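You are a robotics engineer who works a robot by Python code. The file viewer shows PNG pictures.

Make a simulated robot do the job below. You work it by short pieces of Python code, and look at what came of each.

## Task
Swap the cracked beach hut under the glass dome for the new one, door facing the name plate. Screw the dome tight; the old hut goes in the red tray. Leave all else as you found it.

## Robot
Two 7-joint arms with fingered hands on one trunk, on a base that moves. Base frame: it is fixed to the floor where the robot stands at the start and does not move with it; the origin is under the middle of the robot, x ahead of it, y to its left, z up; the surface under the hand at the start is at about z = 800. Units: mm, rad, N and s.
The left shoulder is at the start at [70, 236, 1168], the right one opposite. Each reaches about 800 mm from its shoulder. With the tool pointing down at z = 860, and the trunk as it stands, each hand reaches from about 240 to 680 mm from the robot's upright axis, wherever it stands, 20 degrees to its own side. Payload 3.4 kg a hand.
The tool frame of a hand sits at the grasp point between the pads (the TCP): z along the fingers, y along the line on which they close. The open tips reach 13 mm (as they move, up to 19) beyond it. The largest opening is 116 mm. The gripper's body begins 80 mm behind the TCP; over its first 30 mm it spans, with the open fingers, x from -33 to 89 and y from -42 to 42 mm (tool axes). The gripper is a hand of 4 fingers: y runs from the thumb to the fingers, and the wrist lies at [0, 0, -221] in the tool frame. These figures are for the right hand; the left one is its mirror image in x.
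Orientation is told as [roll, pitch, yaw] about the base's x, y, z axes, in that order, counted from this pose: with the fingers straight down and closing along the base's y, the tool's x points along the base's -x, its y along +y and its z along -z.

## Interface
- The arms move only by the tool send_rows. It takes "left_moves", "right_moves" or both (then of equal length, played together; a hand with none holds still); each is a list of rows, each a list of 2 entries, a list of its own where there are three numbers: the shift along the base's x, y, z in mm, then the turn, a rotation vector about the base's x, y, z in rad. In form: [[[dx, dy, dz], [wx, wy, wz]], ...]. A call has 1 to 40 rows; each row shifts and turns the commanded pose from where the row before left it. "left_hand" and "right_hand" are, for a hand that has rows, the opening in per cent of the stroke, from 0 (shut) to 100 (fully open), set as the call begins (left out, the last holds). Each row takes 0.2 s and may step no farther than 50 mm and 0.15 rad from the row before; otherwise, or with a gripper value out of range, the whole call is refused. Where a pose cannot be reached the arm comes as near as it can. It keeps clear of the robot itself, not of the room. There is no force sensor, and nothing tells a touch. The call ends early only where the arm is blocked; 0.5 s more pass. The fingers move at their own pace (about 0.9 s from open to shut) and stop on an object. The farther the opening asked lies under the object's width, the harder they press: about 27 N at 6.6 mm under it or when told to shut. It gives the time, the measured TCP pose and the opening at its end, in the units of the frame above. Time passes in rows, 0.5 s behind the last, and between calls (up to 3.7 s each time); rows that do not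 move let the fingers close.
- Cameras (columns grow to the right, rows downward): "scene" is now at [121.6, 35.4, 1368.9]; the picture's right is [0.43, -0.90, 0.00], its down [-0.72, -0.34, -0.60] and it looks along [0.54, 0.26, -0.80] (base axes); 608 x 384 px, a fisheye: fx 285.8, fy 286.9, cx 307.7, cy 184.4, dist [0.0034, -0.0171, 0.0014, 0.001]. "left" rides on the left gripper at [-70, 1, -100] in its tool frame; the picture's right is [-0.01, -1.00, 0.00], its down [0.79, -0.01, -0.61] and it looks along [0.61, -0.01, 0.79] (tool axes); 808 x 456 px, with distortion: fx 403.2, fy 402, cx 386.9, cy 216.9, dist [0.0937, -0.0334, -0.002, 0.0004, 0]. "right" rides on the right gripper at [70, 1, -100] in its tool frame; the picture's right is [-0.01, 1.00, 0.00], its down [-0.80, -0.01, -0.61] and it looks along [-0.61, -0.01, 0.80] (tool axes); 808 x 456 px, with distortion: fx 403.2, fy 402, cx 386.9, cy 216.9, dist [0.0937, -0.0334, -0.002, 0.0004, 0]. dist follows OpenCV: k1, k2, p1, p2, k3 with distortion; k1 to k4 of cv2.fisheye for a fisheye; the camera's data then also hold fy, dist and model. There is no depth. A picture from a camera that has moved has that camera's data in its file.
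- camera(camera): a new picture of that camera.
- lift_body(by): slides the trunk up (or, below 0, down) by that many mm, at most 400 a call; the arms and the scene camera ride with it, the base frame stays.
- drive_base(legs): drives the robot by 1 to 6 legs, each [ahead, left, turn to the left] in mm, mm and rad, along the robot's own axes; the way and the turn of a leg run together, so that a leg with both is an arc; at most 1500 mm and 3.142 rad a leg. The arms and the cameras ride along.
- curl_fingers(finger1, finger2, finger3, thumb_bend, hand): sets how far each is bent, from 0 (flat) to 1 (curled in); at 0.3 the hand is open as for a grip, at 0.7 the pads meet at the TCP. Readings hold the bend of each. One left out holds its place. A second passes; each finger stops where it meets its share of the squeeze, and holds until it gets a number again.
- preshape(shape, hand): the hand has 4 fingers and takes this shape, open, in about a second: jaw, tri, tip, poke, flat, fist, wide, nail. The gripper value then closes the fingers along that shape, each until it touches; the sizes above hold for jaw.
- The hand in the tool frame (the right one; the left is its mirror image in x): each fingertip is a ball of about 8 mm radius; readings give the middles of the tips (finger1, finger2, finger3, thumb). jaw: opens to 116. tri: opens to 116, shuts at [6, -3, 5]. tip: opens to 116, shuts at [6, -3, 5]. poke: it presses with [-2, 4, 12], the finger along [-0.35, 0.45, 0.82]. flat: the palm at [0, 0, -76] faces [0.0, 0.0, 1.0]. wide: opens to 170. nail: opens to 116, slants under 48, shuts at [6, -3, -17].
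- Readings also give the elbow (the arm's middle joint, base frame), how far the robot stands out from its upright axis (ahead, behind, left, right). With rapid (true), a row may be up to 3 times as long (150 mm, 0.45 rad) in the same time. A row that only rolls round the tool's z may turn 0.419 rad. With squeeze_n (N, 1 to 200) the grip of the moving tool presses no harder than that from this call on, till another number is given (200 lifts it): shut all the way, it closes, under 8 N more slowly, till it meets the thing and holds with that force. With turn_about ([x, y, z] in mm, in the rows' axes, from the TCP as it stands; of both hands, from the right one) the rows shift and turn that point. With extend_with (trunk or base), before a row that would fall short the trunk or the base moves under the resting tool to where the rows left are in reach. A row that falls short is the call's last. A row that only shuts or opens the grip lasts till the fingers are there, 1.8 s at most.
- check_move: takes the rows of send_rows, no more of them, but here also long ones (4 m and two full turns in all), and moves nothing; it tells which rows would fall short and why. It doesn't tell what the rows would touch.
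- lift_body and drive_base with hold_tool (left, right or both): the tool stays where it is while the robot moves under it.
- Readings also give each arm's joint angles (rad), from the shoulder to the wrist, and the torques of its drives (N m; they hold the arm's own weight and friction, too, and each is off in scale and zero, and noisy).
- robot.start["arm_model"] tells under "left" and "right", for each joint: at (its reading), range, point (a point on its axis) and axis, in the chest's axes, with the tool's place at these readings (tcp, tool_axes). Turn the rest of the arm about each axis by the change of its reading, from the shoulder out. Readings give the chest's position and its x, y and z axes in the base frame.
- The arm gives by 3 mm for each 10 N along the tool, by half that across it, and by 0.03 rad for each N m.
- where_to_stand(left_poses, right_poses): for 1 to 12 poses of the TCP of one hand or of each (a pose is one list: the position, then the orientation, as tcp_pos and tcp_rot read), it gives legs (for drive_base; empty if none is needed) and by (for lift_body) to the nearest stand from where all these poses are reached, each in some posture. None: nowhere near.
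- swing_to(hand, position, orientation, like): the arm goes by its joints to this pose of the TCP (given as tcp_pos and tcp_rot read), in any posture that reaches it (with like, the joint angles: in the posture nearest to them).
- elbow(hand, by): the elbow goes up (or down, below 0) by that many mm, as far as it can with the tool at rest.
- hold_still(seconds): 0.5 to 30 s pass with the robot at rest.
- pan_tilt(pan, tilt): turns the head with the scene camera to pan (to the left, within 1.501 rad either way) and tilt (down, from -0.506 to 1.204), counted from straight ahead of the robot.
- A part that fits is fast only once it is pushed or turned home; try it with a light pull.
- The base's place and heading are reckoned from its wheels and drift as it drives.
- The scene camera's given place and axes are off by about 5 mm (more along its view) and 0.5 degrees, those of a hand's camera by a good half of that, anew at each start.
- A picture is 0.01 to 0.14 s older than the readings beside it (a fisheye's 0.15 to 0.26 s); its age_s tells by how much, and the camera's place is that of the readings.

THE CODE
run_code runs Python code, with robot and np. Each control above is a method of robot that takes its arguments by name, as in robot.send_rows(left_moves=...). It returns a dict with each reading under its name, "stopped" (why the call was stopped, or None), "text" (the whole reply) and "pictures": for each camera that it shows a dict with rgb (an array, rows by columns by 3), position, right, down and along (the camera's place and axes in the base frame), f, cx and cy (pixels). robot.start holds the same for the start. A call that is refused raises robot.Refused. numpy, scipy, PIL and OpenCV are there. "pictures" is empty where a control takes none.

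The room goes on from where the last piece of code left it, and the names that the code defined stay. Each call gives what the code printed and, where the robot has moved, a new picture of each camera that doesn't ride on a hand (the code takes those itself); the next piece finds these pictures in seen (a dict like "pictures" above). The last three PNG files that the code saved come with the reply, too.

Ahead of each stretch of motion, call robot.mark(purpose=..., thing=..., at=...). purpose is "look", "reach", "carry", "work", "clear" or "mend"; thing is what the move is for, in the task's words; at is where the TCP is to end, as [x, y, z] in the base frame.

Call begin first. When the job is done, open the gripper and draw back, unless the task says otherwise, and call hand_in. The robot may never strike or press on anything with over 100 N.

Request:
begin()

```text
The code runs in /workdir/runs/start0.
t: 0.0
left_tcp_pos: [308.4, 448.9, 1082.7]
left_tcp_rot: [0.0, 0.001, 0.001]
left_finger_gap: 115.7
left_shape: jaw
left_bend: [0.3, 0.3, 0.3, 0.3]
left_fingertips: [[-19.3, 65.7, 4.6], [19.5, 66.3, 4.7], [18.4, -66.5, 4.8], [-19.2, -65.3, 4.6]]
left_joint angles: [0.545, 2.306, -0.485, 2.072, -0.948, 1.436, -1.487]
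left_joint torques: [2.73, 6.85, 3.06, -5.14, -0.03, -0.07, 0.12]
left_elbow: [2.5, 448.0, 1331.6]
right_tcp_pos: [445.9, 88.5, 984.1]
right_tcp_rot: [-0.002, -0.001, 0.001]
right_finger_gap: 115.9
right_shape: jaw
right_bend: [0.3, 0.3, 0.3, 0.3]
right_fingertips: [[19.4, 65.5, 5.0], [-19.6, 65.8, 5.1], [-19.6, -65.5, 5.1], [18.6, -66.4, 5.0]]
right_joint angles: [1.218, -0.162, -1.011, 1.286, 1.009, -2.012, -0.354]
right_joint torques: [13.43, -1.89, 4.04, 2.75, 0.13, -0.03, 0.04]
right_elbow: [325.5, -167.7, 1089.0]
trunk travel left (down, up): [-675.0, 265.0]
robot x, y, heading: [-2.9, -2.6, -0.003]
stands out: [493.0, 263.0, 524.0, 294.0]
chest position: [3.1, 2.9, 1168.7]
chest axes: [[1.0, 0.0, -0.002], [0.0, 1.0, -0.0019], [0.002, 0.0019, 1.0]]
head pan, tilt: [0.445, 0.923]
at 0 s; pictures: scene
```

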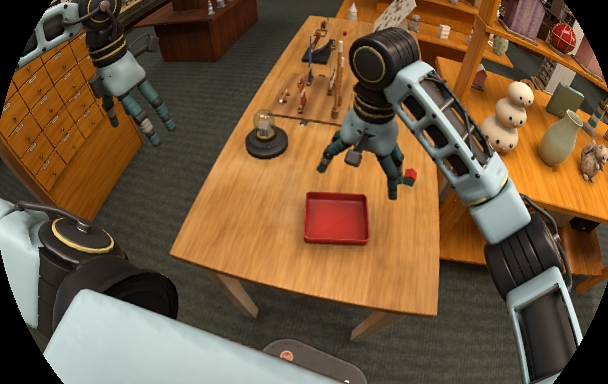

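```python
from PIL import Image
import cv2, json
def save(p,name,scale=1,crop=None):
    im=Image.fromarray(p['rgb'])
    if crop: im=im.crop(crop)
    if scale!=1: im=im.resize((int(im.width*scale),int(im.height*scale)),Image.LANCZOS)
    im.save(name)
P={}
for c in ['scene','left','right']:
    r=robot.camera(camera=c)
    P[c]=r['pictures'][c]
    print({k:v for k,v in P[c].items() if k!='rgb'})
save(P['scene'],'s.png',2.5)
save(P['left'],'l.png',1.5)
save(P['right'],'r.png',1.5)
print(robot.start.keys())
print(robot.start['arm_model'])
```

```text
{'position': array([ 121.6,   35.4, 1368.9]), 'right': array([ 4.303e-01, -9.027e-01,  8.000e-04]), 'down': array([-0.7216, -0.3445, -0.6006]), 'along': array([ 0.5424,  0.2578, -0.7996]), 'f': 285.8, 'cx': 307.7, 'cy': 184.4, 'fy': 286.9, 'dist': array([ 0.0034, -0.0171,  0.0014,  0.001 ]), 'model': 'fisheye', 'age_s': 0.158}
{'position': array([ 378.7,  448.6, 1183. ]), 'right': array([ 9.e-03, -1.e+00,  3.e-04]), 'down': array([-0.7947, -0.0071,  0.6069]), 'along': array([-0.6069, -0.0056, -0.7948]), 'f': 403.2, 'cx': 386.9, 'cy': 216.9, 'fy': 402.0, 'dist': array([ 0.0937, -0.0334, -0.002 ,  0.0004,  0.    ]), 'model': 'radial', 'age_s': 0.065}
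{'position': array([ 378.5,   91.8, 1083.4]), 'right': array([ 0.0087,  1.    , -0.0013]), 'down': array([ 0.7943, -0.0061,  0.6075]), 'along': array([ 0.6075, -0.0063, -0.7943]), 'f': 403.2, 'cx': 386.9, 'cy': 216.9, 'fy': 402.0, 'dist': array([ 0.0937, -0.0334, -0.002 ,  0.0004,  0.    ]), 'model': 'radial', 'age_s': 0.083}
dict_keys(['stopped', 'text', 't', 'left_tcp_pos', 'left_tcp_rot', 'left_finger_gap', 'left_shape', 'left_bend', 'left_fingertips', 'left_joint angles', 'left_joint torques', 'left_elbow', 'right_tcp_pos', 'right_tcp_rot', 'right_finger_gap', 'right_shape', 'right_bend', 'right_fingertips', 'right_joint angles', 'right_joint torques', 'right_elbow', 'trunk travel left (down, up)', 'robot x, y, heading', 'stands out', 'chest position', 'chest axes', 'head pan, tilt', 'pictures', 'arm_model'])
{'left': {'at': [0.54507, 2.30523, -0.48538, 2.0724, -0.94702, 1.43606, -1.48737], 'range': [[-1.15192, 2.96706], [-0.40143, 2.56563], [-2.56563, 2.56563], [0.03491, 2.51327], [-2.86234, 2.86234], [-2.00713, 2.00713], [-3.00197, 3.00197]], 'point': [[67.7, 167.0, 0.5], [67.7, 233.9, 0.7], [39.1, 294.7, 47.7], [-0.9, 445.6, 162.3], [99.2, 460.5, 166.3], [303.1, 443.5, 139.2], [303.3, 443.7, 84.2]], 'axis': [[0.0, -1.0, -0.0019], [0.8541, -0.001, 0.5202], [0.3486, -0.7411, -0.5738], [-0.0571, 0.5943, -0.8022], [-0.9879, 0.0824, 0.1313], [0.0836, 0.9965, 0.0041], [-0.0034, -0.0039, 1.0]], 'slides': [False, False, False, False, False, False, False], 'tcp': [303.9, 444.4, -82.2], 'tool_axes': [[-1.0, 0.0002, -0.0034], [0.0002, 1.0, 0.0039], [0.0034, 0.0039, -1.0]]}, 'right': {'at': [1.21772, -0.16232, -1.0102, 1.28631, 1.00845, -2.01271, -0.35465], 'range': [[-1.15192, 2.96706], [-0.40143, 2.56563], [-2.56563, 2.56563], [0.03491, 2.51327], [-2.86234, 2.86234], [-2.00713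, 2.00713], [-3.00197, 3.00197]], 'point': [[67.7, -171.4, -0.1], [67.7, -238.3, -0.2], [143.7, -225.0, -28.0], [322.7, -169.9, -77.3], [378.0, -90.0, -49.2], [442.5, 84.8, 39.7], [442.7, 84.9, -15.3]], 'axis': [[0.0, -1.0, -0.0019], [-0.344, 0.0018, -0.939], [0.9266, 0.1623, -0.3392], [0.3721, -0.5261, 0.7647], [0.3122, 0.8468, 0.4307], [0.9379, -0.3469, 0.0023], [0.0033, 0.0022, -1.0]], 'slides': [False, False, False, False, False, False, False], 'tcp': [443.2, 85.3, -181.7], 'tool_axes': [[-1.0, -0.0003, -0.0033], [-0.0003, 1.0, 0.0022], [0.0033, 0.0022, -1.0]]}}
at 0 s; pictures: s.png, l.png, r.png
```

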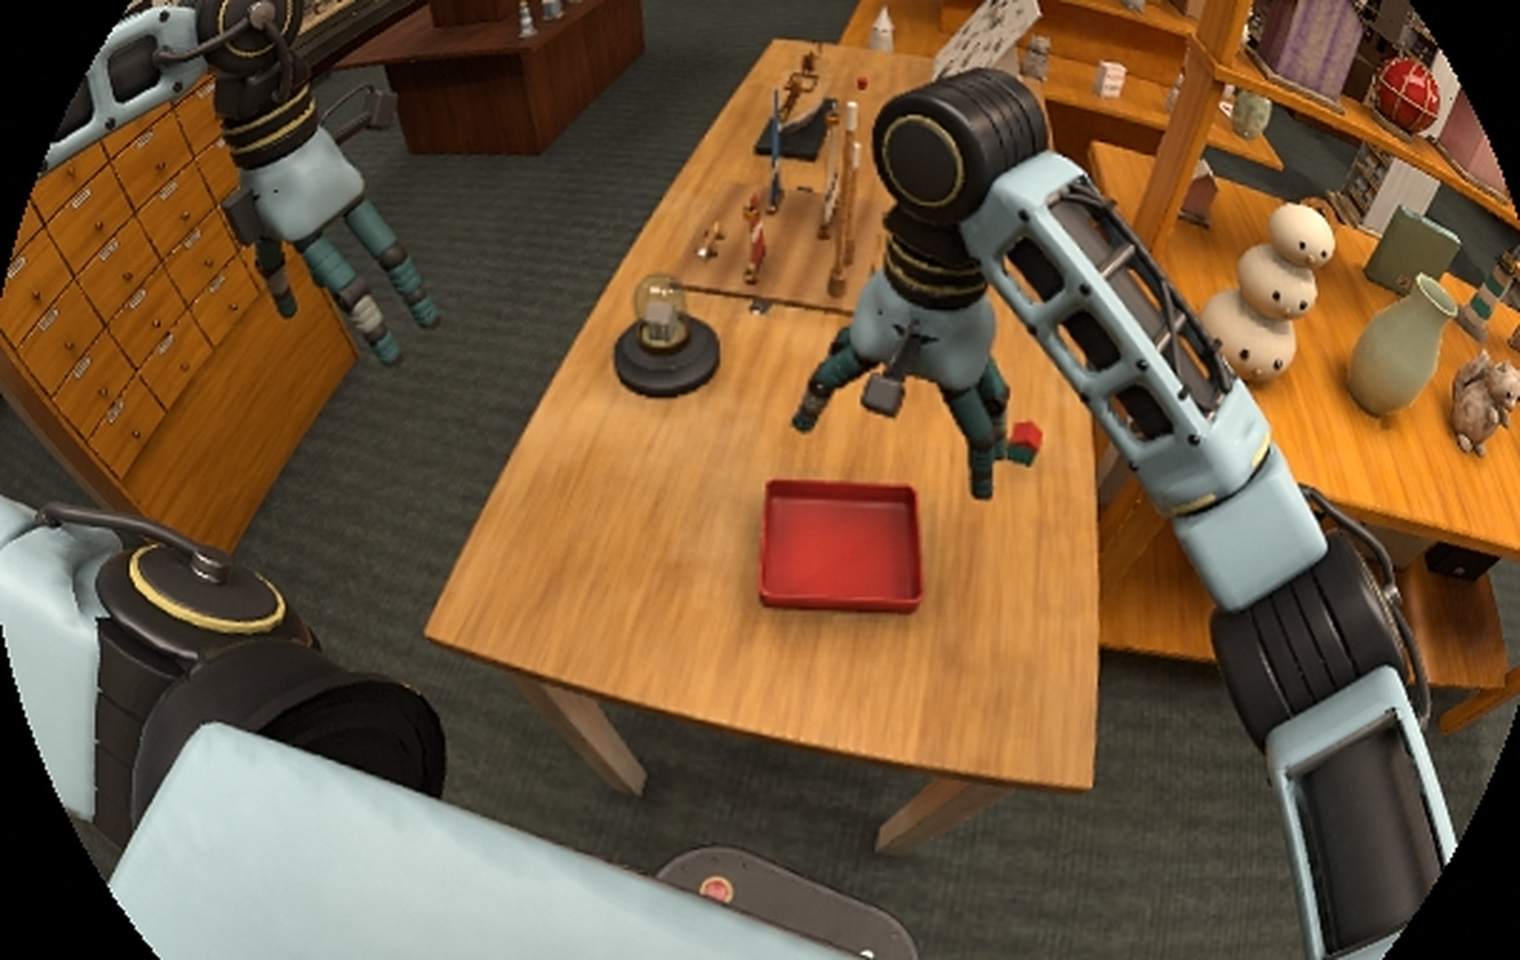

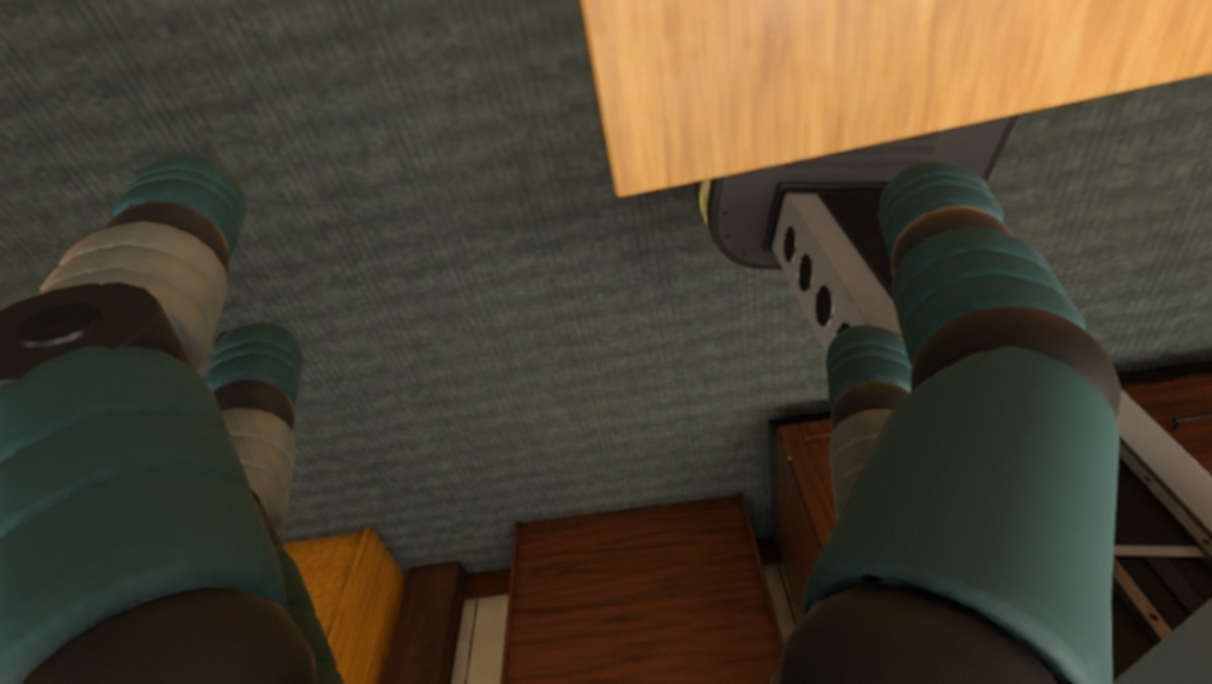

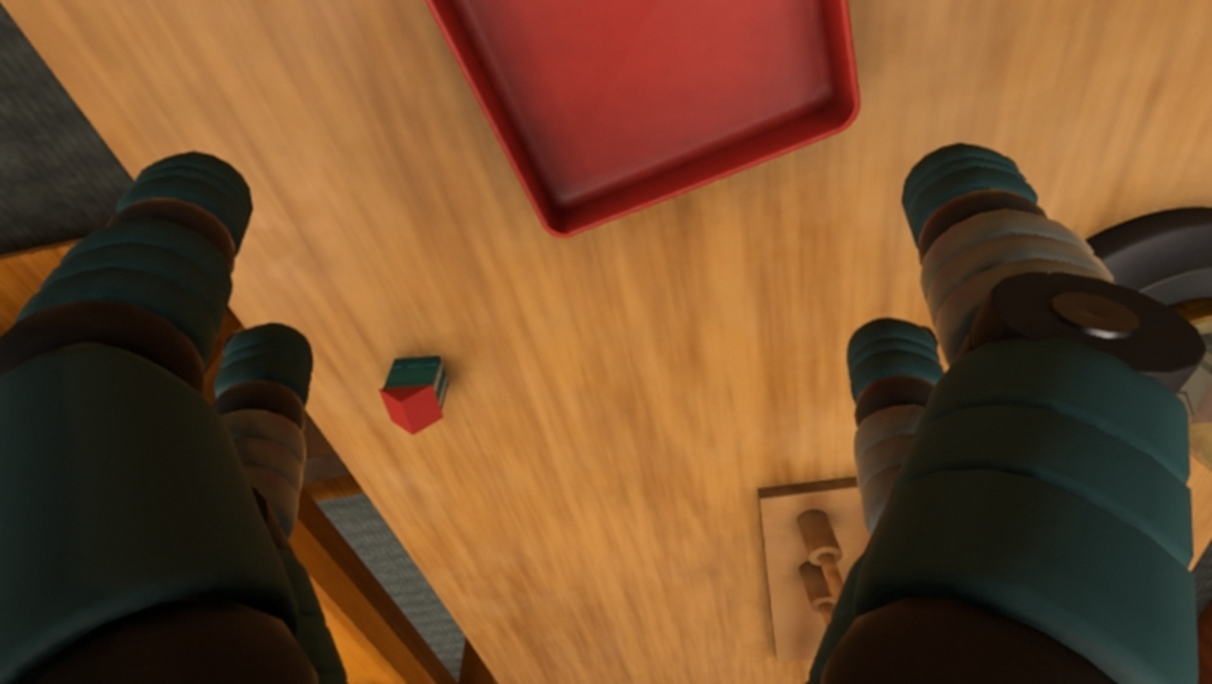

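```python
def Kof(p): return np.array([[p['f'],0,p['cx']],[0,p['fy'],p['cy']],[0,0,1.]])
def ray(p,u,v):
    pt=np.array([[[u,v]]],float)
    if p['model']=='fisheye': n=cv2.fisheye.undistortPoints(pt,Kof(p),np.array(p['dist'],float))[0,0]
    else: n=cv2.undistortPointsIter(pt,Kof(p),np.array(p['dist'],float),None,None,(3,100,1e-9))[0,0]
    d=n[0]*np.array(p['right'])+n[1]*np.array(p['down'])+np.array(p['along'])
    return np.array(p['position'],float),d/np.linalg.norm(d)
def onz(p,u,v,z):
    o,d=ray(p,u,v); return o+d*(z-o[2])/d[2]
def proj(p,X):
    X=np.atleast_2d(np.array(X,float))-np.array(p['position'])
    C=np.stack([X@p['right'],X@p['down'],X@p['along']],1)
    if p['model']=='fisheye': uv=cv2.fisheye.projectPoints(C[None],np.zeros(3),np.zeros(3),Kof(p),np.array(p['dist'],float))[0][0]
    else: uv=cv2.projectPoints(C,np.zeros(3),np.zeros(3),Kof(p),np.array(p['dist'],float))[0][:,0]
    return uv
def tri(*obs):
    A=np.zeros((3,3));b=np.zeros(3);R=[]
    for p,u,v in obs:
        o,d=ray(p,u,v);M=np.eye(3)-np.outer(d,d);A+=M;b+=M@o;R.append((o,M))
    X=np.linalg.solve(A,b)
    return X,[round(float(np.linalg.norm(M@(X-o))),1) for o,M in R]
def zoom(p,name,cx,cy,w,h,s,gamma=1,grid=10):
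    x0,y0=int(cx-w/2),int(cy-h/2)
    a=p['rgb']
    if gamma!=1: a=(255*(a/255.)**gamma).astype(np.uint8)
    im=Image.fromarray(a).crop((x0,y0,x0+w,y0+h)).resize((w*s,h*s),Image.BICUBIC)
    a=np.array(im)
    for x in range((x0//grid+1)*grid,x0+w,grid):
        X=int((x-x0+.5)*s); cv2.line(a,(X,0),(X,8),(255,255,255),1); cv2.putText(a,str(x),(X-12,22),0,0.4,(255,255,0),1)
    for y in range((y0//grid+1)*grid,y0+h,grid):
        Y=int((y-y0+.5)*s); cv2.line(a,(0,Y),(8,Y),(255,255,255),1); cv2.putText(a,str(y),(10,Y+4),0,0.4,(255,255,0),1)
    Image.fromarray(a).save(name)
    return x0,y0
def avg(c,n=6):
    ps=[robot.camera(camera=c)['pictures'][c] for i in range(n)]
    p=dict(ps[-1]); p['rgb']=np.clip(np.mean([q['rgb'].astype(float) for q in ps],0)+.5,0,255).astype(np.uint8); return p
S0=avg('scene'); R0=avg('right')
print(zoom(S0,'a.png',267,135,70,64,14,0.7))
print(zoom(S0,'b.png',408,178,40,36,22,0.7))
print(zoom(R0,'c.png',277,263,80,70,13,0.7))
print(onz(S0,267,145,800),onz(S0,408,183,800),onz(R0,280,248,800))
```

```text
(232, 103)
(388, 160)
(237, 228)
[582.91288958 381.7303246  800.        ] [624.28861932 -15.23413068 800.        ] [631.26136475 -10.70790502 800.        ]
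at 0 s; pictures: a.png, b.png, c.png
```

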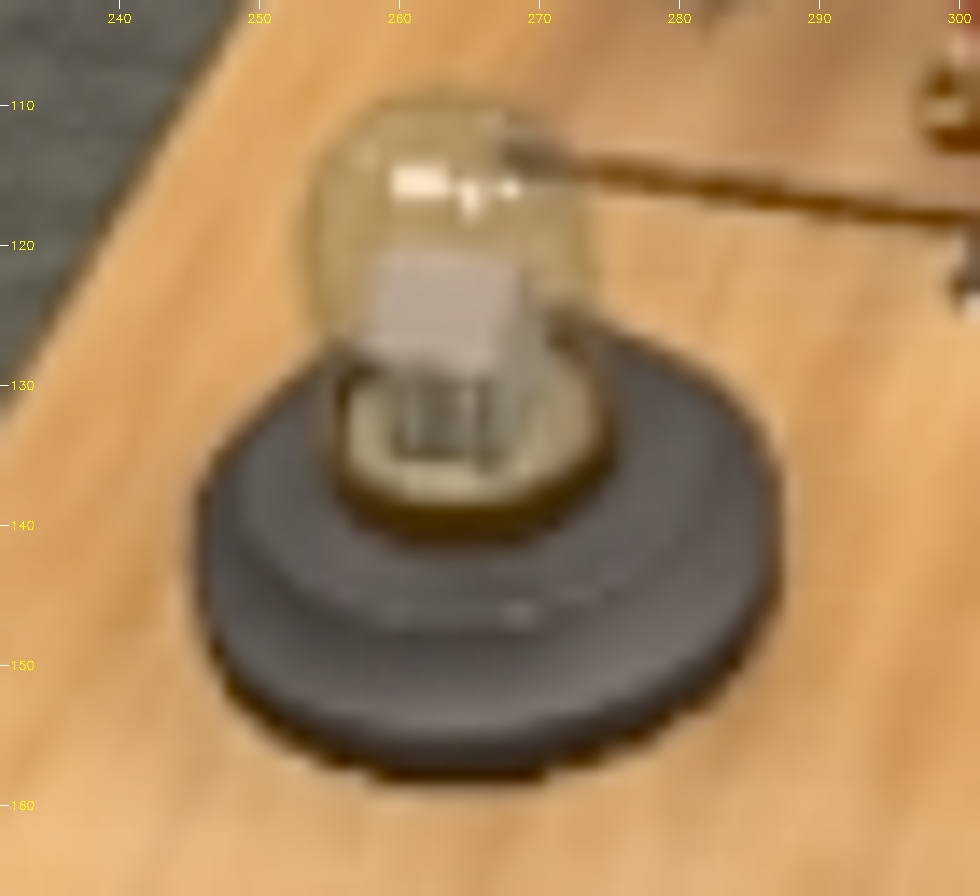

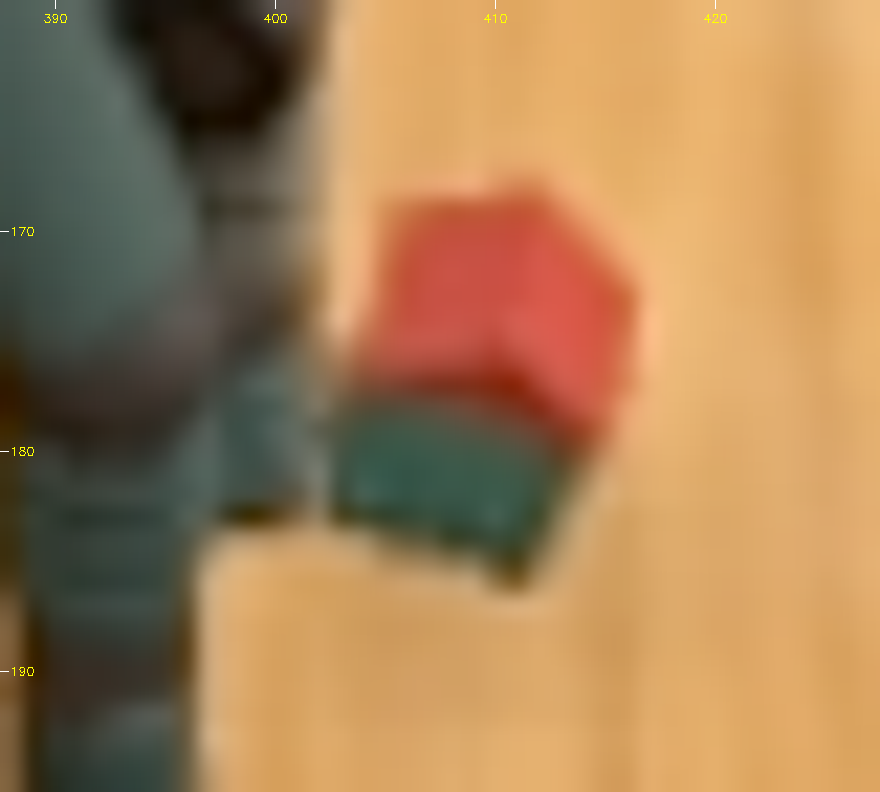

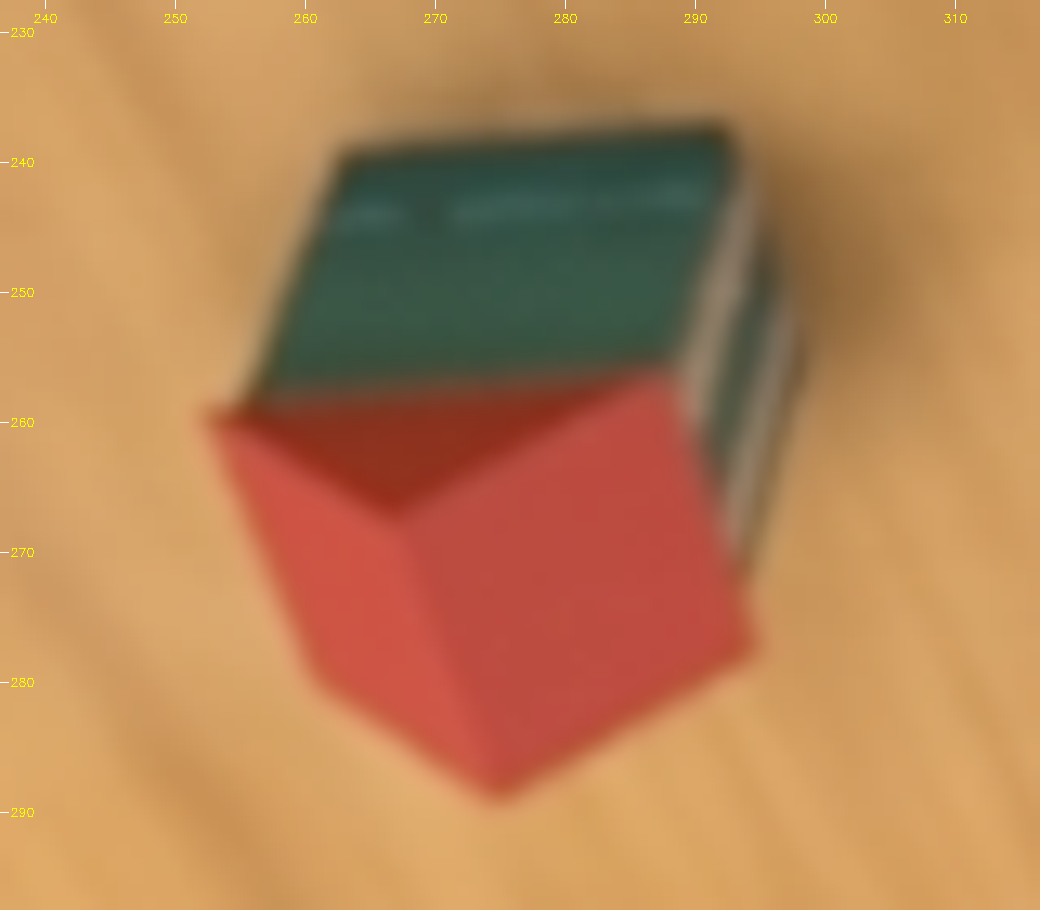

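```python
print(zoom(R0,'a.png',748,230,120,220,5,0.5,20))
print(zoom(S0,'b.png',300,90,140,150,7,0.8))
# hut geometry
for nm,(s,r) in dict(ridge_near=((410.2,174.5),(266.7,267.3)),ridge_far=((411.8,167.7),(275,289.5)),eaveR=((414.6,180),(252,259)),botR=((411.2,186.3),(262.5,239)),botL=((402.3,183.2),(292.6,237)),eaveRfar=((416.6,173),(260.7,280)),eaveLfar=((405,168.5),(295,278))).items():
    print(nm,tri((S0,*s),(R0,*r)))
for nm,uv in dict(c1=(171,254),c2=(437,315),t1=(305,193),t2=(368,195),t3=(369,240),t4=(304,238),far1=(310,16)).items(): print(nm,onz(S0,*uv,800))
```

```text
(688, 120)
(230, 15)
ridge_near (array([618.01473424, -11.07026104, 839.44389097]), [0.3, 0.3])
ridge_far (array([647.75132297, -10.40400295, 835.50513356]), [0.9, 0.9])
eaveR (array([619.59182755, -27.15299175, 825.9884442 ]), [0.7, 0.7])
botR (array([623.25241218, -26.52931654, 794.81939702]), [0.9, 0.9])
botL (array([631.03573616,  -1.97156408, 783.98080535]), [0.3, 0.3])
eaveRfar (array([652.76695214, -28.18233896, 818.54971423]), [1.1, 1.1])
eaveLfar (array([647.31159045,   5.16461237, 823.24237067]), [0.0, 0.0])
c1 [192.62599099 416.35295405 800.        ]
c2 [ 318.14825803 -168.92500427  800.        ]
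t1 [481.11857529 213.5260432  800.        ]
t2 [542.07812154  71.02657007 800.        ]
t3 [427.04032502  29.1887306  800.        ]
t4 [371.03530221 162.81093747 800.        ]
far1 [1583.15072633  717.12739556  800.        ]
at 0 s; pictures: a.png, b.png
```

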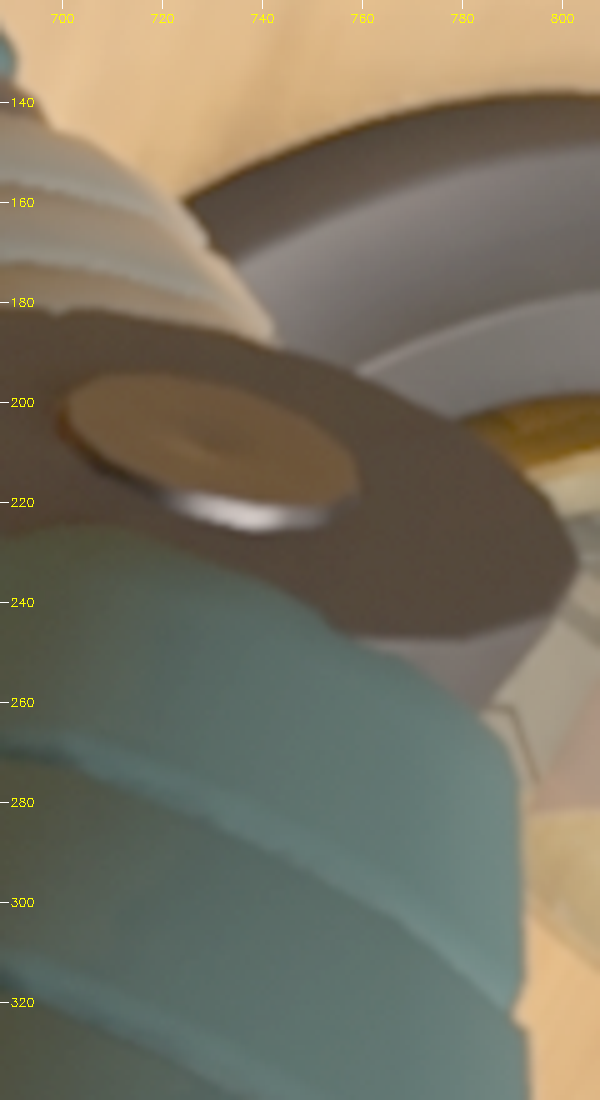

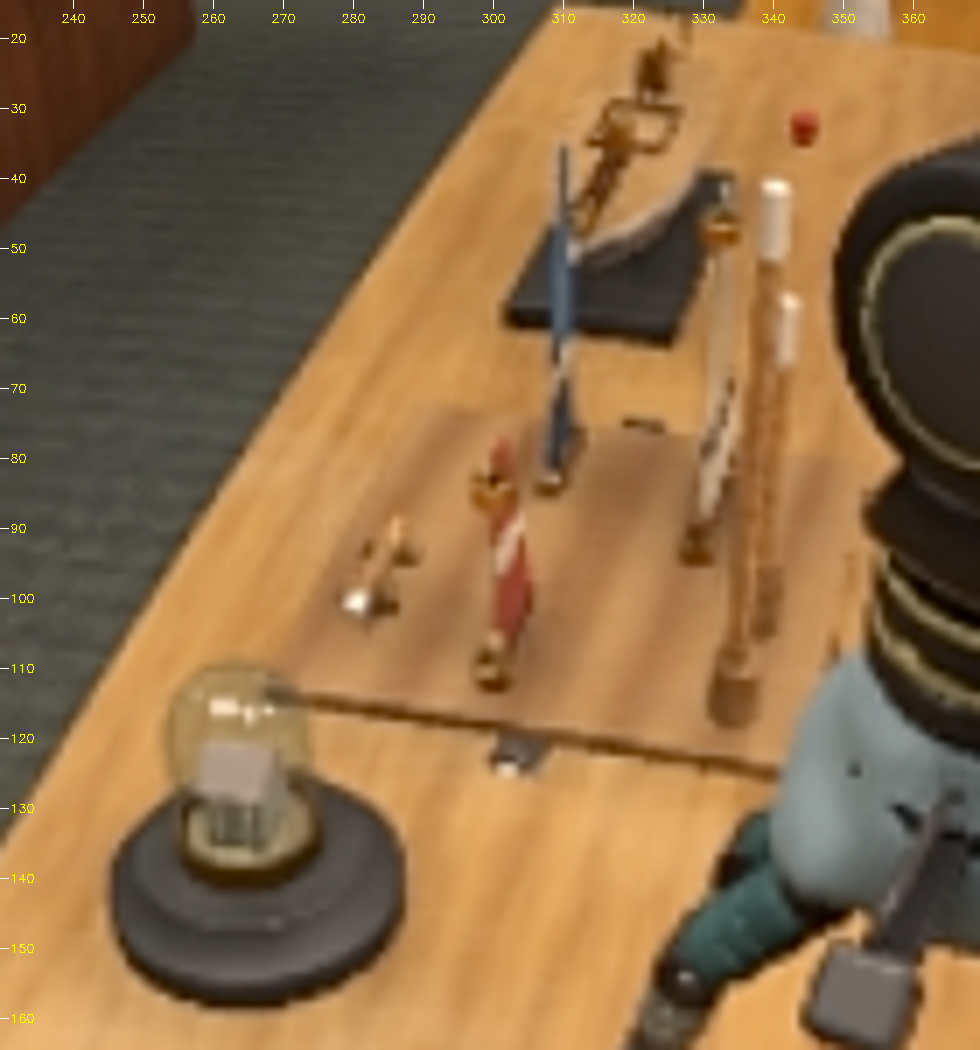

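```python
L0=P['left']
print('legs',onz(S0,256,316,0),onz(S0,353,339,0),onz(S0,250,312,0),onz(S0,362,334,0))
for z in (150,250,350):
    print(z,'base front',[onz(S0,*uv,z).round() for uv in [(264,350),(280,339),(310,347),(350,364),(365,380)]])
    print(z,'left cam',[onz(L0,u/1.5,v/1.5,z).round() for u,v in [(710,185),(715,240),(750,265),(780,185),(770,245),(1015,120),(990,175),(880,185)]])
print('corner',tri((S0,171,254),(L0,617/1.5,196/1.5)))
print(onz(L0,617/1.5,196/1.5,800),onz(L0,581/1.5,0,800),onz(L0,807,73/1.5,800))
# plinth: fit silhouettes
from scipy.optimize import least_squares
def circ(c,r,z,n=360):
    a=np.linspace(0,2*np.pi,n); return np.stack([c[0]+r*np.cos(a),c[1]+r*np.sin(a),np.full(n,z)],1)
def dcirc(p,pts,c,r,z):
    out=[]
    for u,v in pts:
        X=onz(p,u,v,z); out.append(np.hypot(X[0]-c[0],X[1]-c[1])-r)
    return out
def A(x,y,x0=232,y0=103,s=14): return (x0+x/s-.5,y0+y/s-.5)
bot=[A(*q) for q in [(225,680),(300,750),(400,781),(480,785),(600,758),(700,700),(760,620)]]
topo=[A(*q) for q in [(195,520),(240,425),(310,355),(620,325),(700,365),(770,450),(300,680),(450,732),(600,700),(700,630)]]
step=[A(*q) for q in [(240,490),(270,560),(350,610),(450,622),(560,600),(650,545),(700,470)]]
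ringb=[A(*q) for q in [(335,480),(380,530),(460,548),(540,530),(600,480)]]
def B(x,y): return (688+x/5-.5,120+y/5-.5)
rb=[B(*q) for q in [(185,202),(300,147),(400,112),(500,95),(590,93)]]
rt=[B(*q) for q in [(235,265),(330,210),(450,168),(590,143)]]
rs=[B(*q) for q in [(360,370),(450,325),(590,290)]]
rr=[B(*q) for q in [(455,420),(520,402),(590,393)]]
def res(x):
    c=x[:2]; z0=x[2]
    return np.array(dcirc(S0,bot,c,x[3],z0)+dcirc(R0,rb,c,x[3],z0)+dcirc(S0,topo,c,x[3],x[4])+dcirc(R0,rt,c,x[3],x[4])+dcirc(S0,step,c,x[5],x[6])+dcirc(R0,rs,c,x[5],x[6])+dcirc(S0,ringb,c,x[7],x[6])+dcirc(R0,rr,c,x[7],x[6])+[(z0-800)*.3])
o=least_squares(res,[585,385,800,55,812,42,822,27]);print(o.x.round(1),o.fun.round(1))
```

```text
legs [242.02591253 363.36108235   0.        ] [337.00871862 -95.04016266   0.        ] [245.46046819 398.68766079   0.        ] [ 375.46519667 -125.03358776    0.        ]
150 base front [array([114., 228., 150.]), array([187., 191., 150.]), array([211.,  67., 150.]), array([ 210., -112.,  150.]), array([ 168., -197.,  150.])]
150 left cam [array([-88., 210., 150.]), array([-200.,  184.,  150.]), array([-257.,  107.,  150.]), array([-88.,  84., 150.]), array([-211.,   77.,  150.]), array([  22., -271.,  150.]), array([ -73., -272.,  150.]), array([-90., -91., 150.])]
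250 base front [array([115., 212., 250.]), array([182., 179., 250.]), array([204.,  64., 250.]), array([ 202., -100.,  250.]), array([ 164., -178.,  250.])]
250 left cam [array([-43., 233., 250.]), array([-144.,  209.,  250.]), array([-195.,  140.,  250.]), array([-43., 120., 250.]), array([-154.,  113.,  250.]), array([  56., -201.,  250.]), array([ -29., -202.,  250.]), array([-44., -39., 250.])]
350 base front [array([115., 196., 350.]), array([177., 166., 350.]), array([196.,  61., 350.]), array([195., -88., 350.]), array([ 160., -159.,  350.])]
350 left cam [array([  3., 256., 350.]), array([-88., 235., 350.]), array([-134.,  173.,  350.]), array([  2., 155., 350.]), array([-97., 149., 350.]), array([  91., -132.,  350.]), array([  14., -133.,  350.]), array([  1.,  13., 350.])]
corner (array([193.74595447, 421.49625355, 792.09199558]), [0.2, 0.2])
[197.65164542 421.93770148 800.        ] [313.64866477 447.63430174 800.        ] [271.95839046  84.57510687 800.        ]
[584.  384.6 805.1  59.5 821.   45.1 834.6  26.5] [-2.  -1.4 -1.4 -1.1 -1.2 -1.1 -1.3  0.9  1.3  1.9  1.8  1.7 -2.4 -1.1
  2.9  1.1  0.3  0.5 -5.4 -0.4 -0.8 -2.5  1.5  3.1  2.9  2.4  0.3 -0.4
 -0.9 -1.5 -1.5 -1.   0.6  0.6  2.   2.   0.1 -2.3 -2.7 -1.7  0.4  1.6
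  1.9  2.6  1.5]
at 0 s; pictures: none, as the robot has not moved
```

```python
print(zoom(S0,'a.png',290,310,220,148,6,0.6))
print(zoom(L0,'b.png',560,140,320,160,4,0.5,20))
print(zoom(S0,'c.png',337,218,90,76,12,0.8))
```

```text
(180, 236)
(400, 60)
(292, 180)
at 0 s; pictures: a.png, b.png, c.png
```

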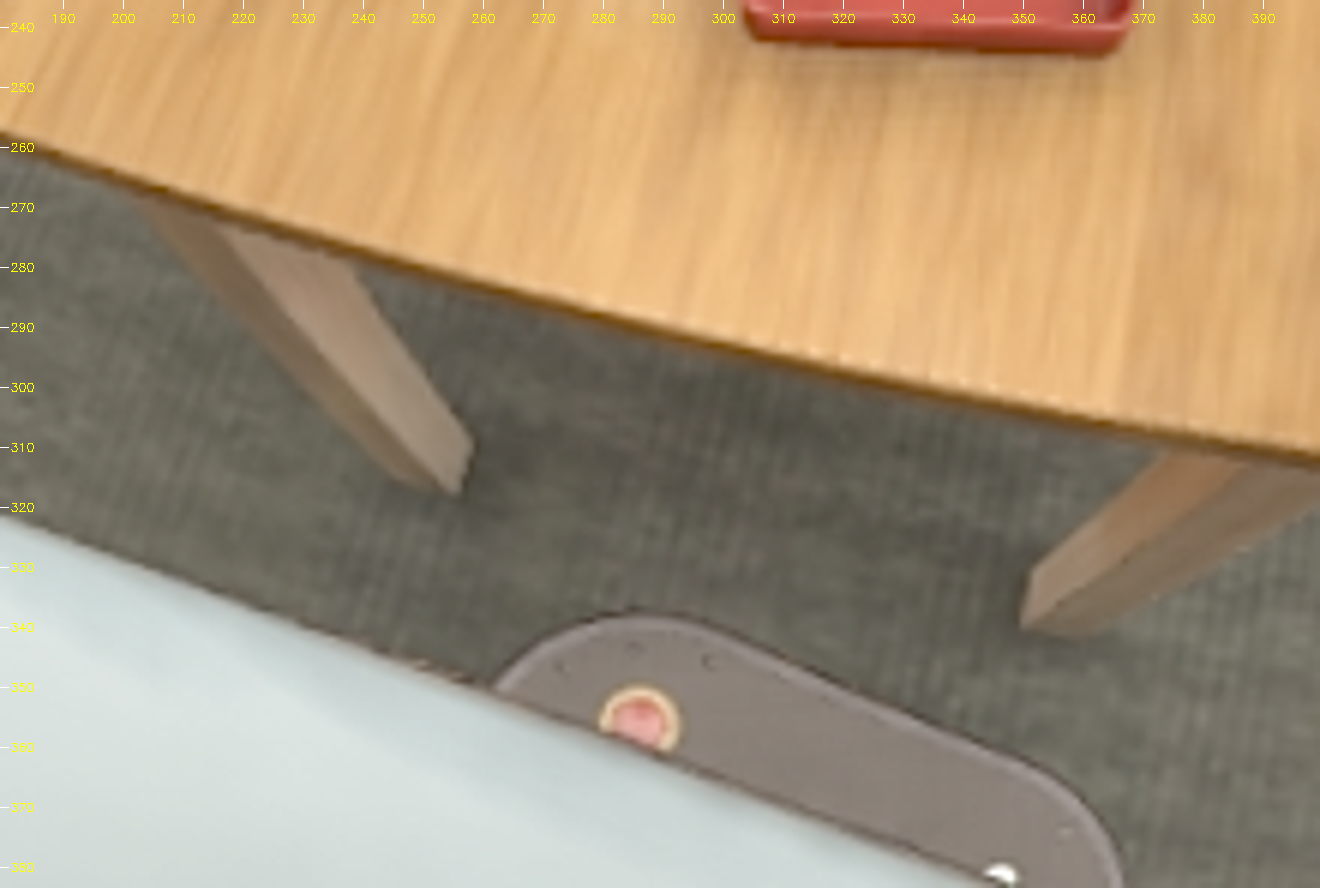

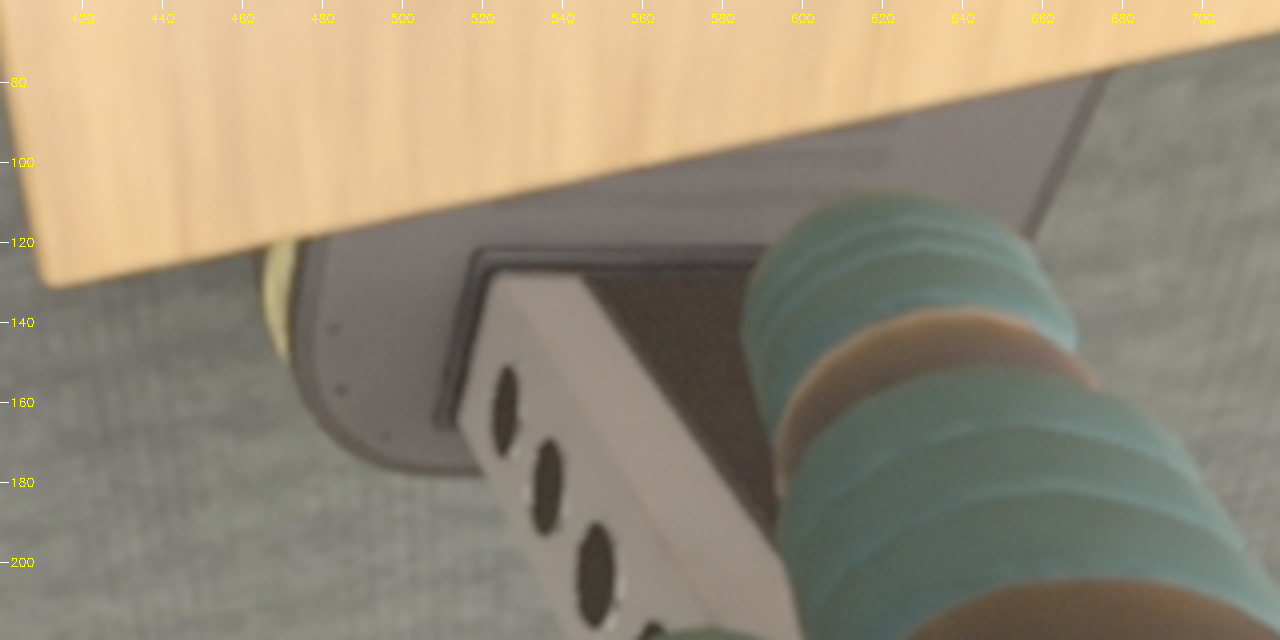

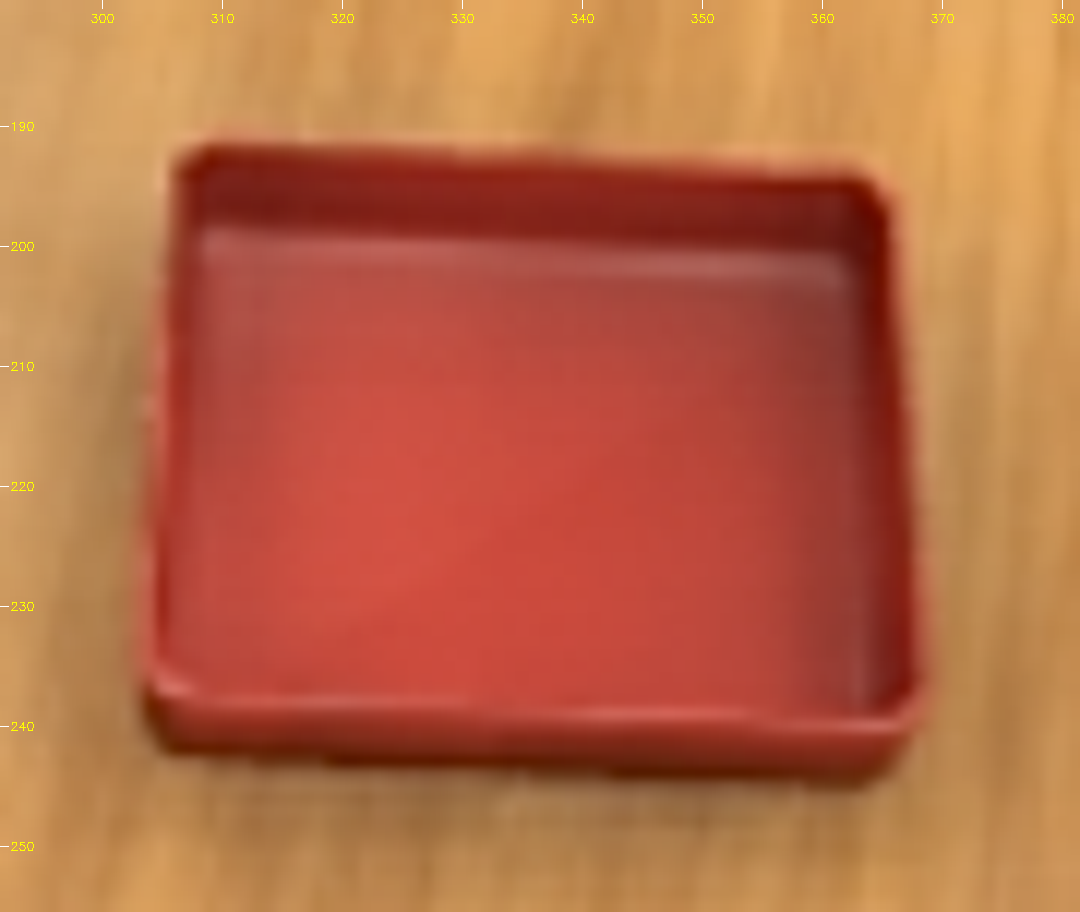

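```python
U=np.array([0.978,0.209]);V=np.array([-0.209,0.978]);C0=np.array([194,420.])
def uv(X): d=np.array(X[:2])-C0; return np.round([d@U,d@V])
for q in [(246,316),(255.5,317.5),(258,310),(349.5,340),(351,331),(361,341.5)]: X=onz(S0,*q,0);print(q,X.round(),uv(X))
for z in (820,828):
  print([onz(S0,*q,z).round() for q in [(306,191.5),(365.5,194),(368.5,240),(303.5,237.5)]])
print(onz(S0,336,220,803))
print(tri((S0,306.5,192.3),(R0,855/1.5,122/1.5)),tri((S0,364.7,195),(R0,558/1.5,236/1.5)))
r=robot.where_to_stand(left_poses=[[584,385,870,0,0,0],[584,385,980,0,0,0]],right_poses=[[584,385,850,0,0,0.6],[584,385,920,0,0,0.6],[633,-11,820,0,0,0],[445,115,830,0,0,0.3]])
print(r)
```

```text
(246, 316) [218. 406.   0.] [ 21. -19.]
(255.5, 317.5) [234. 362.   0.] [ 27. -65.]
(258, 310) [273. 369.  -0.] [ 67. -66.]
(349.5, 340) [326. -82.   0.] [  25. -518.]
(351, 331) [369. -71.   0.] [  69. -517.]
(361, 341.5) [ 340. -135.    0.] [  27. -573.]
[array([473., 207., 820.]), array([527.,  76., 820.]), array([416.,  30., 820.]), array([363., 160., 820.])]
[array([468., 205., 828.]), array([522.,  76., 828.]), array([412.,  30., 828.]), array([359., 158., 828.])]
[441.90552034 115.98582284 803.        ]
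(array([468.9333263 , 204.22734167, 825.64946737]), [1.1, 1.1]) (array([529.90627872,  78.24166659, 811.04661356]), [0.7, 0.7])
{'stopped': None, 'text': 'legs: None\nby: None', 'legs': None, 'by': None, 'pictures': {}}
at 0 s; pictures: scene
```

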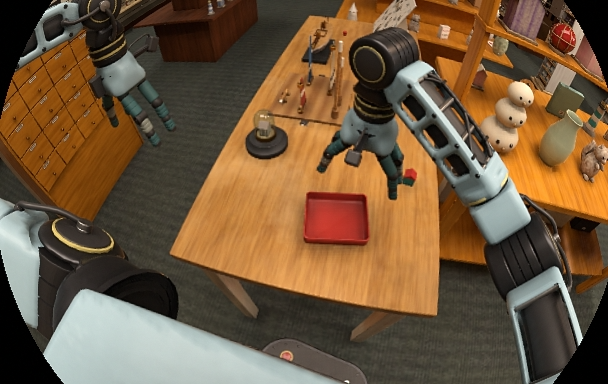

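```python
def ws(**k):
    r=robot.where_to_stand(**k); print(r['text'].replace('\n',' | '))
ws(left_poses=[[584,385,870,0,0,0],[584,385,980,0,0,0]])
ws(right_poses=[[584,385,850,0,0,0.6],[584,385,920,0,0,0.6],[633,-11,820,0,0,0],[445,115,830,0,0,0.3]])
ws(right_poses=[[584,385,850,0,0,0.6]])
ws(right_poses=[[633,-11,820,0,0,0]])
ws(left_poses=[[584,385,870,0,0,0],[633,-11,820,0,0,0],[445,115,830,0,0,0.3]])
ws(left_poses=[[520,520,950,0,0,0]],right_poses=[[584,385,850,0,0,0.6],[633,-11,820,0,0,0]])
```

```text
legs: [[75.0, 75.0, 0.0]] | by: 0.0
legs: [[0.0, 150.0, 0.0], [0.0, 0.0, 1.047]] | by: 0.0
legs: [[75.0, 75.0, 0.0], [0.0, 0.0, 1.047]] | by: 0.0
legs: [[75.0, 75.0, 0.0], [0.0, 0.0, 0.262]] | by: 0.0
legs: [[75.0, 75.0, 0.0], [0.0, 0.0, -0.524]] | by: 0.0
legs: [[525.0, 600.0, 0.0], [0.0, 0.0, -0.524]] | by: 200.0
at 0 s; pictures: scene
```

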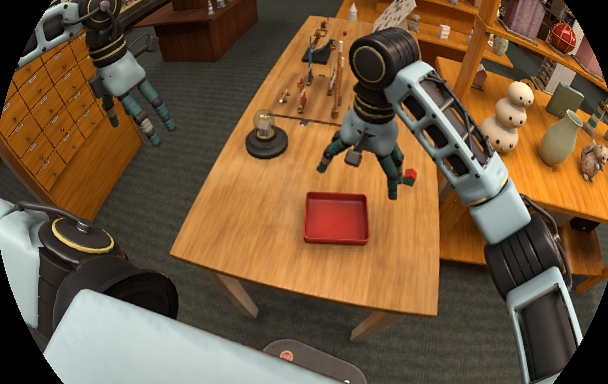

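```python
from scipy.spatial.transform import Rotation as Rot
print('cabinet',[onz(S0,*q,0).round() for q in [(143,141),(93,221),(118,180)]])
print('behind',[onz(L0,u/1.5,v/1.5,0).round() for u,v in [(772,420),(1200,365),(520,570),(770,540),(410,568)]])
print('behind box z400',[onz(L0,u/1.5,v/1.5,z).round() for z in (0,400) for u,v in [(518,523),(740,495),(370,530)]])
AM=robot.start['arm_model']
R_DOWN=np.diag([-1.,1,-1])
def Rtool(rpy): return Rot.from_euler('xyz',rpy).as_matrix()@R_DOWN
def rpy_of(R): return Rot.from_matrix(R@R_DOWN.T).as_euler('xyz')
def fk(side,q,cp,cR):
    m=AM[side];R=np.eye(3);t=np.zeros(3);pts=[]
    for i in range(7):
        p=np.array(m['point'][i]);a=np.array(m['axis'][i]);a=a/np.linalg.norm(a)
        pts.append(cp+cR@(R@p+t))
        Ri=Rot.from_rotvec(a*(q[i]-m['at'][i])).as_matrix()
        t=t+R@(p-Ri@p);R=R@Ri
    return cp+cR@(R@np.array(m['tcp'])+t),cR@R@np.array(m['tool_axes']).T,pts
def ik(side,pos,R,cp,cR,q0,w=0.02):
    lo,hi=np.array(AM[side]['range']).T
    q0=np.clip(q0,lo+1e-3,hi-1e-3)
    def f(q):
        p,Rq,_=fk(side,q,cp,cR)
        return np.r_[(p-pos)/10,Rot.from_matrix(Rq@R.T).as_rotvec()*30,w*(q-q0)]
    o=least_squares(f,q0,bounds=(lo,hi));return o.x,np.abs(o.fun[:3]).max()*10,np.abs(o.fun[3:6]).max()/30
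def chest(x,y,h,z=1168.7):
    R=Rot.from_euler('z',h).as_matrix();return np.array([x,y,z])+R@np.array([6,5.5,0]),R
cp,cR=chest(20,215,0.5)
q=np.array(AM['right']['at'])
for pos,yaw in [((584,385,950),0.5),((584,385,875),0.5),((584,385,875),-1.5),((584,385,850),0.5),((560,240,850),0.5),((442,116,830),0.3),((633,-11,815),0),((633,-11,900),0)]:
    q,e,er=ik('right',np.array(pos,float),Rtool([0,0,yaw]),cp,cR,q);print(pos,yaw,q.round(2),round(e,1),round(er,3),fk('right',q,cp,cR)[2][3].round())
def Rtilt(az,tilt,roll):
    # hand stands at azimuth az from the TCP, leaning by tilt; roll 0: tool y in the vertical plane (y up/inward)
    z=np.array([-np.sin(tilt)*np.cos(az),-np.sin(tilt)*np.sin(az),-np.cos(tilt)])
    y=np.array([-np.cos(tilt)*np.cos(az),-np.cos(tilt)*np.sin(az),np.sin(tilt)])
    x=np.cross(y,z);return np.stack([x,y,z],1)@Rot.from_euler('z',roll).as_matrix()
for az in (2.3,2.6):
  for roll in (0,np.pi):
    R=Rtilt(az,0.9,roll);pos=np.array([584+50*np.cos(az),385+50*np.sin(az),850])
    q,e,er=ik('left',pos,R,cp,cR,np.array(AM['left']['at']));print(az,roll,q.round(2),round(e,1),round(er,3),fk('left',q,cp,cR)[2][3].round(),'cam',(pos+R@[-70,0,-100]).round(),rpy_of(R).round(2))
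```

```text
cabinet [array([ 877., 1823.,    0.]), array([ 151., 1648.,    0.]), array([ 500., 1721.,    0.])]
behind [array([-851.,  -92.,    0.]), array([ -637., -1075.,     0.]), array([-1608.,   642.,     0.]), array([-1415.,  -194.,     0.]), array([-1591.,  1021.,     0.])]
behind box z400 [array([-1336.,   635.,     0.]), array([-1182.,   -59.,     0.]), array([-1369.,  1115.,     0.]), array([-756.,  572.,  400.]), array([-654.,  113.,  400.]), array([-778.,  890.,  400.])]
(584, 385, 950) 0.5 [ 1.22  0.28 -0.94  1.15  1.02 -1.88 -0.89] 0.0 0.0 [ 449.  123. 1092.]
(584, 385, 875) 0.5 [ 1.11  0.28 -0.99  1.12  0.97 -1.74 -0.92] 0.0 0.0 [ 440.  119. 1063.]
(584, 385, 875) -1.5 [ 0.95  0.14 -0.65  1.12  0.62 -1.87  0.95] 0.0 0.0 [ 414.  141. 1030.]
(584, 385, 850) 0.5 [ 1.03  0.24 -0.92  1.08  0.87 -1.72 -0.96] 0.0 0.0 [ 430.  123. 1045.]
(560, 240, 850) 0.5 [ 0.74  0.74 -0.78  1.71  1.01 -1.78 -0.91] 0.0 0.0 [ 419.  -26. 1024.]
(442, 116, 830) 0.3 [ 0.46  1.44 -0.88  2.33  1.19 -1.36 -0.48] 0.0 0.0 [ 362. -169. 1124.]
(633, -11, 815) 0 [ 0.56  1.35 -0.79  1.51  1.39 -1.34 -0.97] 0.0 0.0 [ 375. -155. 1110.]
(633, -11, 900) 0 [ 0.66  1.43 -0.71  1.6   1.46 -1.53 -0.95] 0.0 0.0 [ 370. -165. 1137.]
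2.3 0 [ 1.66  0.15 -2.39  1.21 -2.77 -0.38 -1.8 ] 0.0 0.0 [ 200.  610. 1173.] cam [446. 434. 912.] [ 0.9   0.   -2.41]
2.3 3.141592653589793 [-1.15  2.57  0.72  1.86  0.13  0.15 -1.65] 95.1 0.061 [ 106.  686. 1248.] cam [551. 527. 912.] [-0.9   0.    0.73]
2.6 0 [ 1.11  0.42 -1.54  1.5  -2.09  0.49 -3.  ] 0.0 0.0 [ 134.  648. 1054.] cam [438. 391. 912.] [ 0.9   0.   -2.11]
2.6 3.141592653589793 [-1.15  2.57  0.73  1.97  0.15 -0.11 -1.49] 83.2 0.005 [ 106.  686. 1248.] cam [510. 511. 912.] [-0.9   0.    1.03]
at 0 s; pictures: none, as the robot has not moved
```

```python
def show(r,keys=('t','stopped','left_tcp_pos','left_tcp_rot','left_finger_gap','left_joint angles','left_joint torques','right_tcp_pos','right_tcp_rot','right_finger_gap','right_joint angles','right_joint torques','robot x, y, heading','chest position')):
    global ST
    ST=r
    for k in keys:
        if k in r: print(k,r[k])
robot.mark(purpose='reach',thing='glass dome',at=[395,505,984])
r=robot.drive_base(legs=[[77,207,0.5]]);show(r)
r=robot.pan_tilt(pan=-0.5,tilt=0.9);show(r,('head pan, tilt',))
S1=avg('scene');R1=avg('right');L1=avg('left',2)
save(S1,'s.png',2.5);save(R1,'r.png',1.5);save(L1,'l.png',1)
```

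```text
t 6.1
stopped stopped in leg 1: the robot was blocked (the scanner: something stands in the base's way); the commanded pose is now the measured one
left_tcp_pos [123.1, 714.9, 1083.1]
left_tcp_rot [0.0, 0.002, 0.424]
left_finger_gap 115.7
left_joint angles [0.545, 2.304, -0.485, 2.07, -0.946, 1.438, -1.489]
left_joint torques [2.7, 6.89, 3.14, -5.04, -0.03, -0.06, 0.12]
right_tcp_pos [397.2, 446.5, 984.3]
right_tcp_rot [-0.001, 0.003, 0.422]
right_finger_gap 115.9
right_joint angles [1.218, -0.162, -1.011, 1.285, 1.009, -2.014, -0.354]
right_joint torques [13.51, -1.88, 3.92, 2.72, 0.13, -0.03, 0.04]
robot x, y, heading [21.2, 183.8, 0.422]
chest position [26.7, 185.2, 1168.1]
head pan, tilt [-0.499, 0.899]
at 8 s; pictures: scene, s.png, r.png, l.png
```

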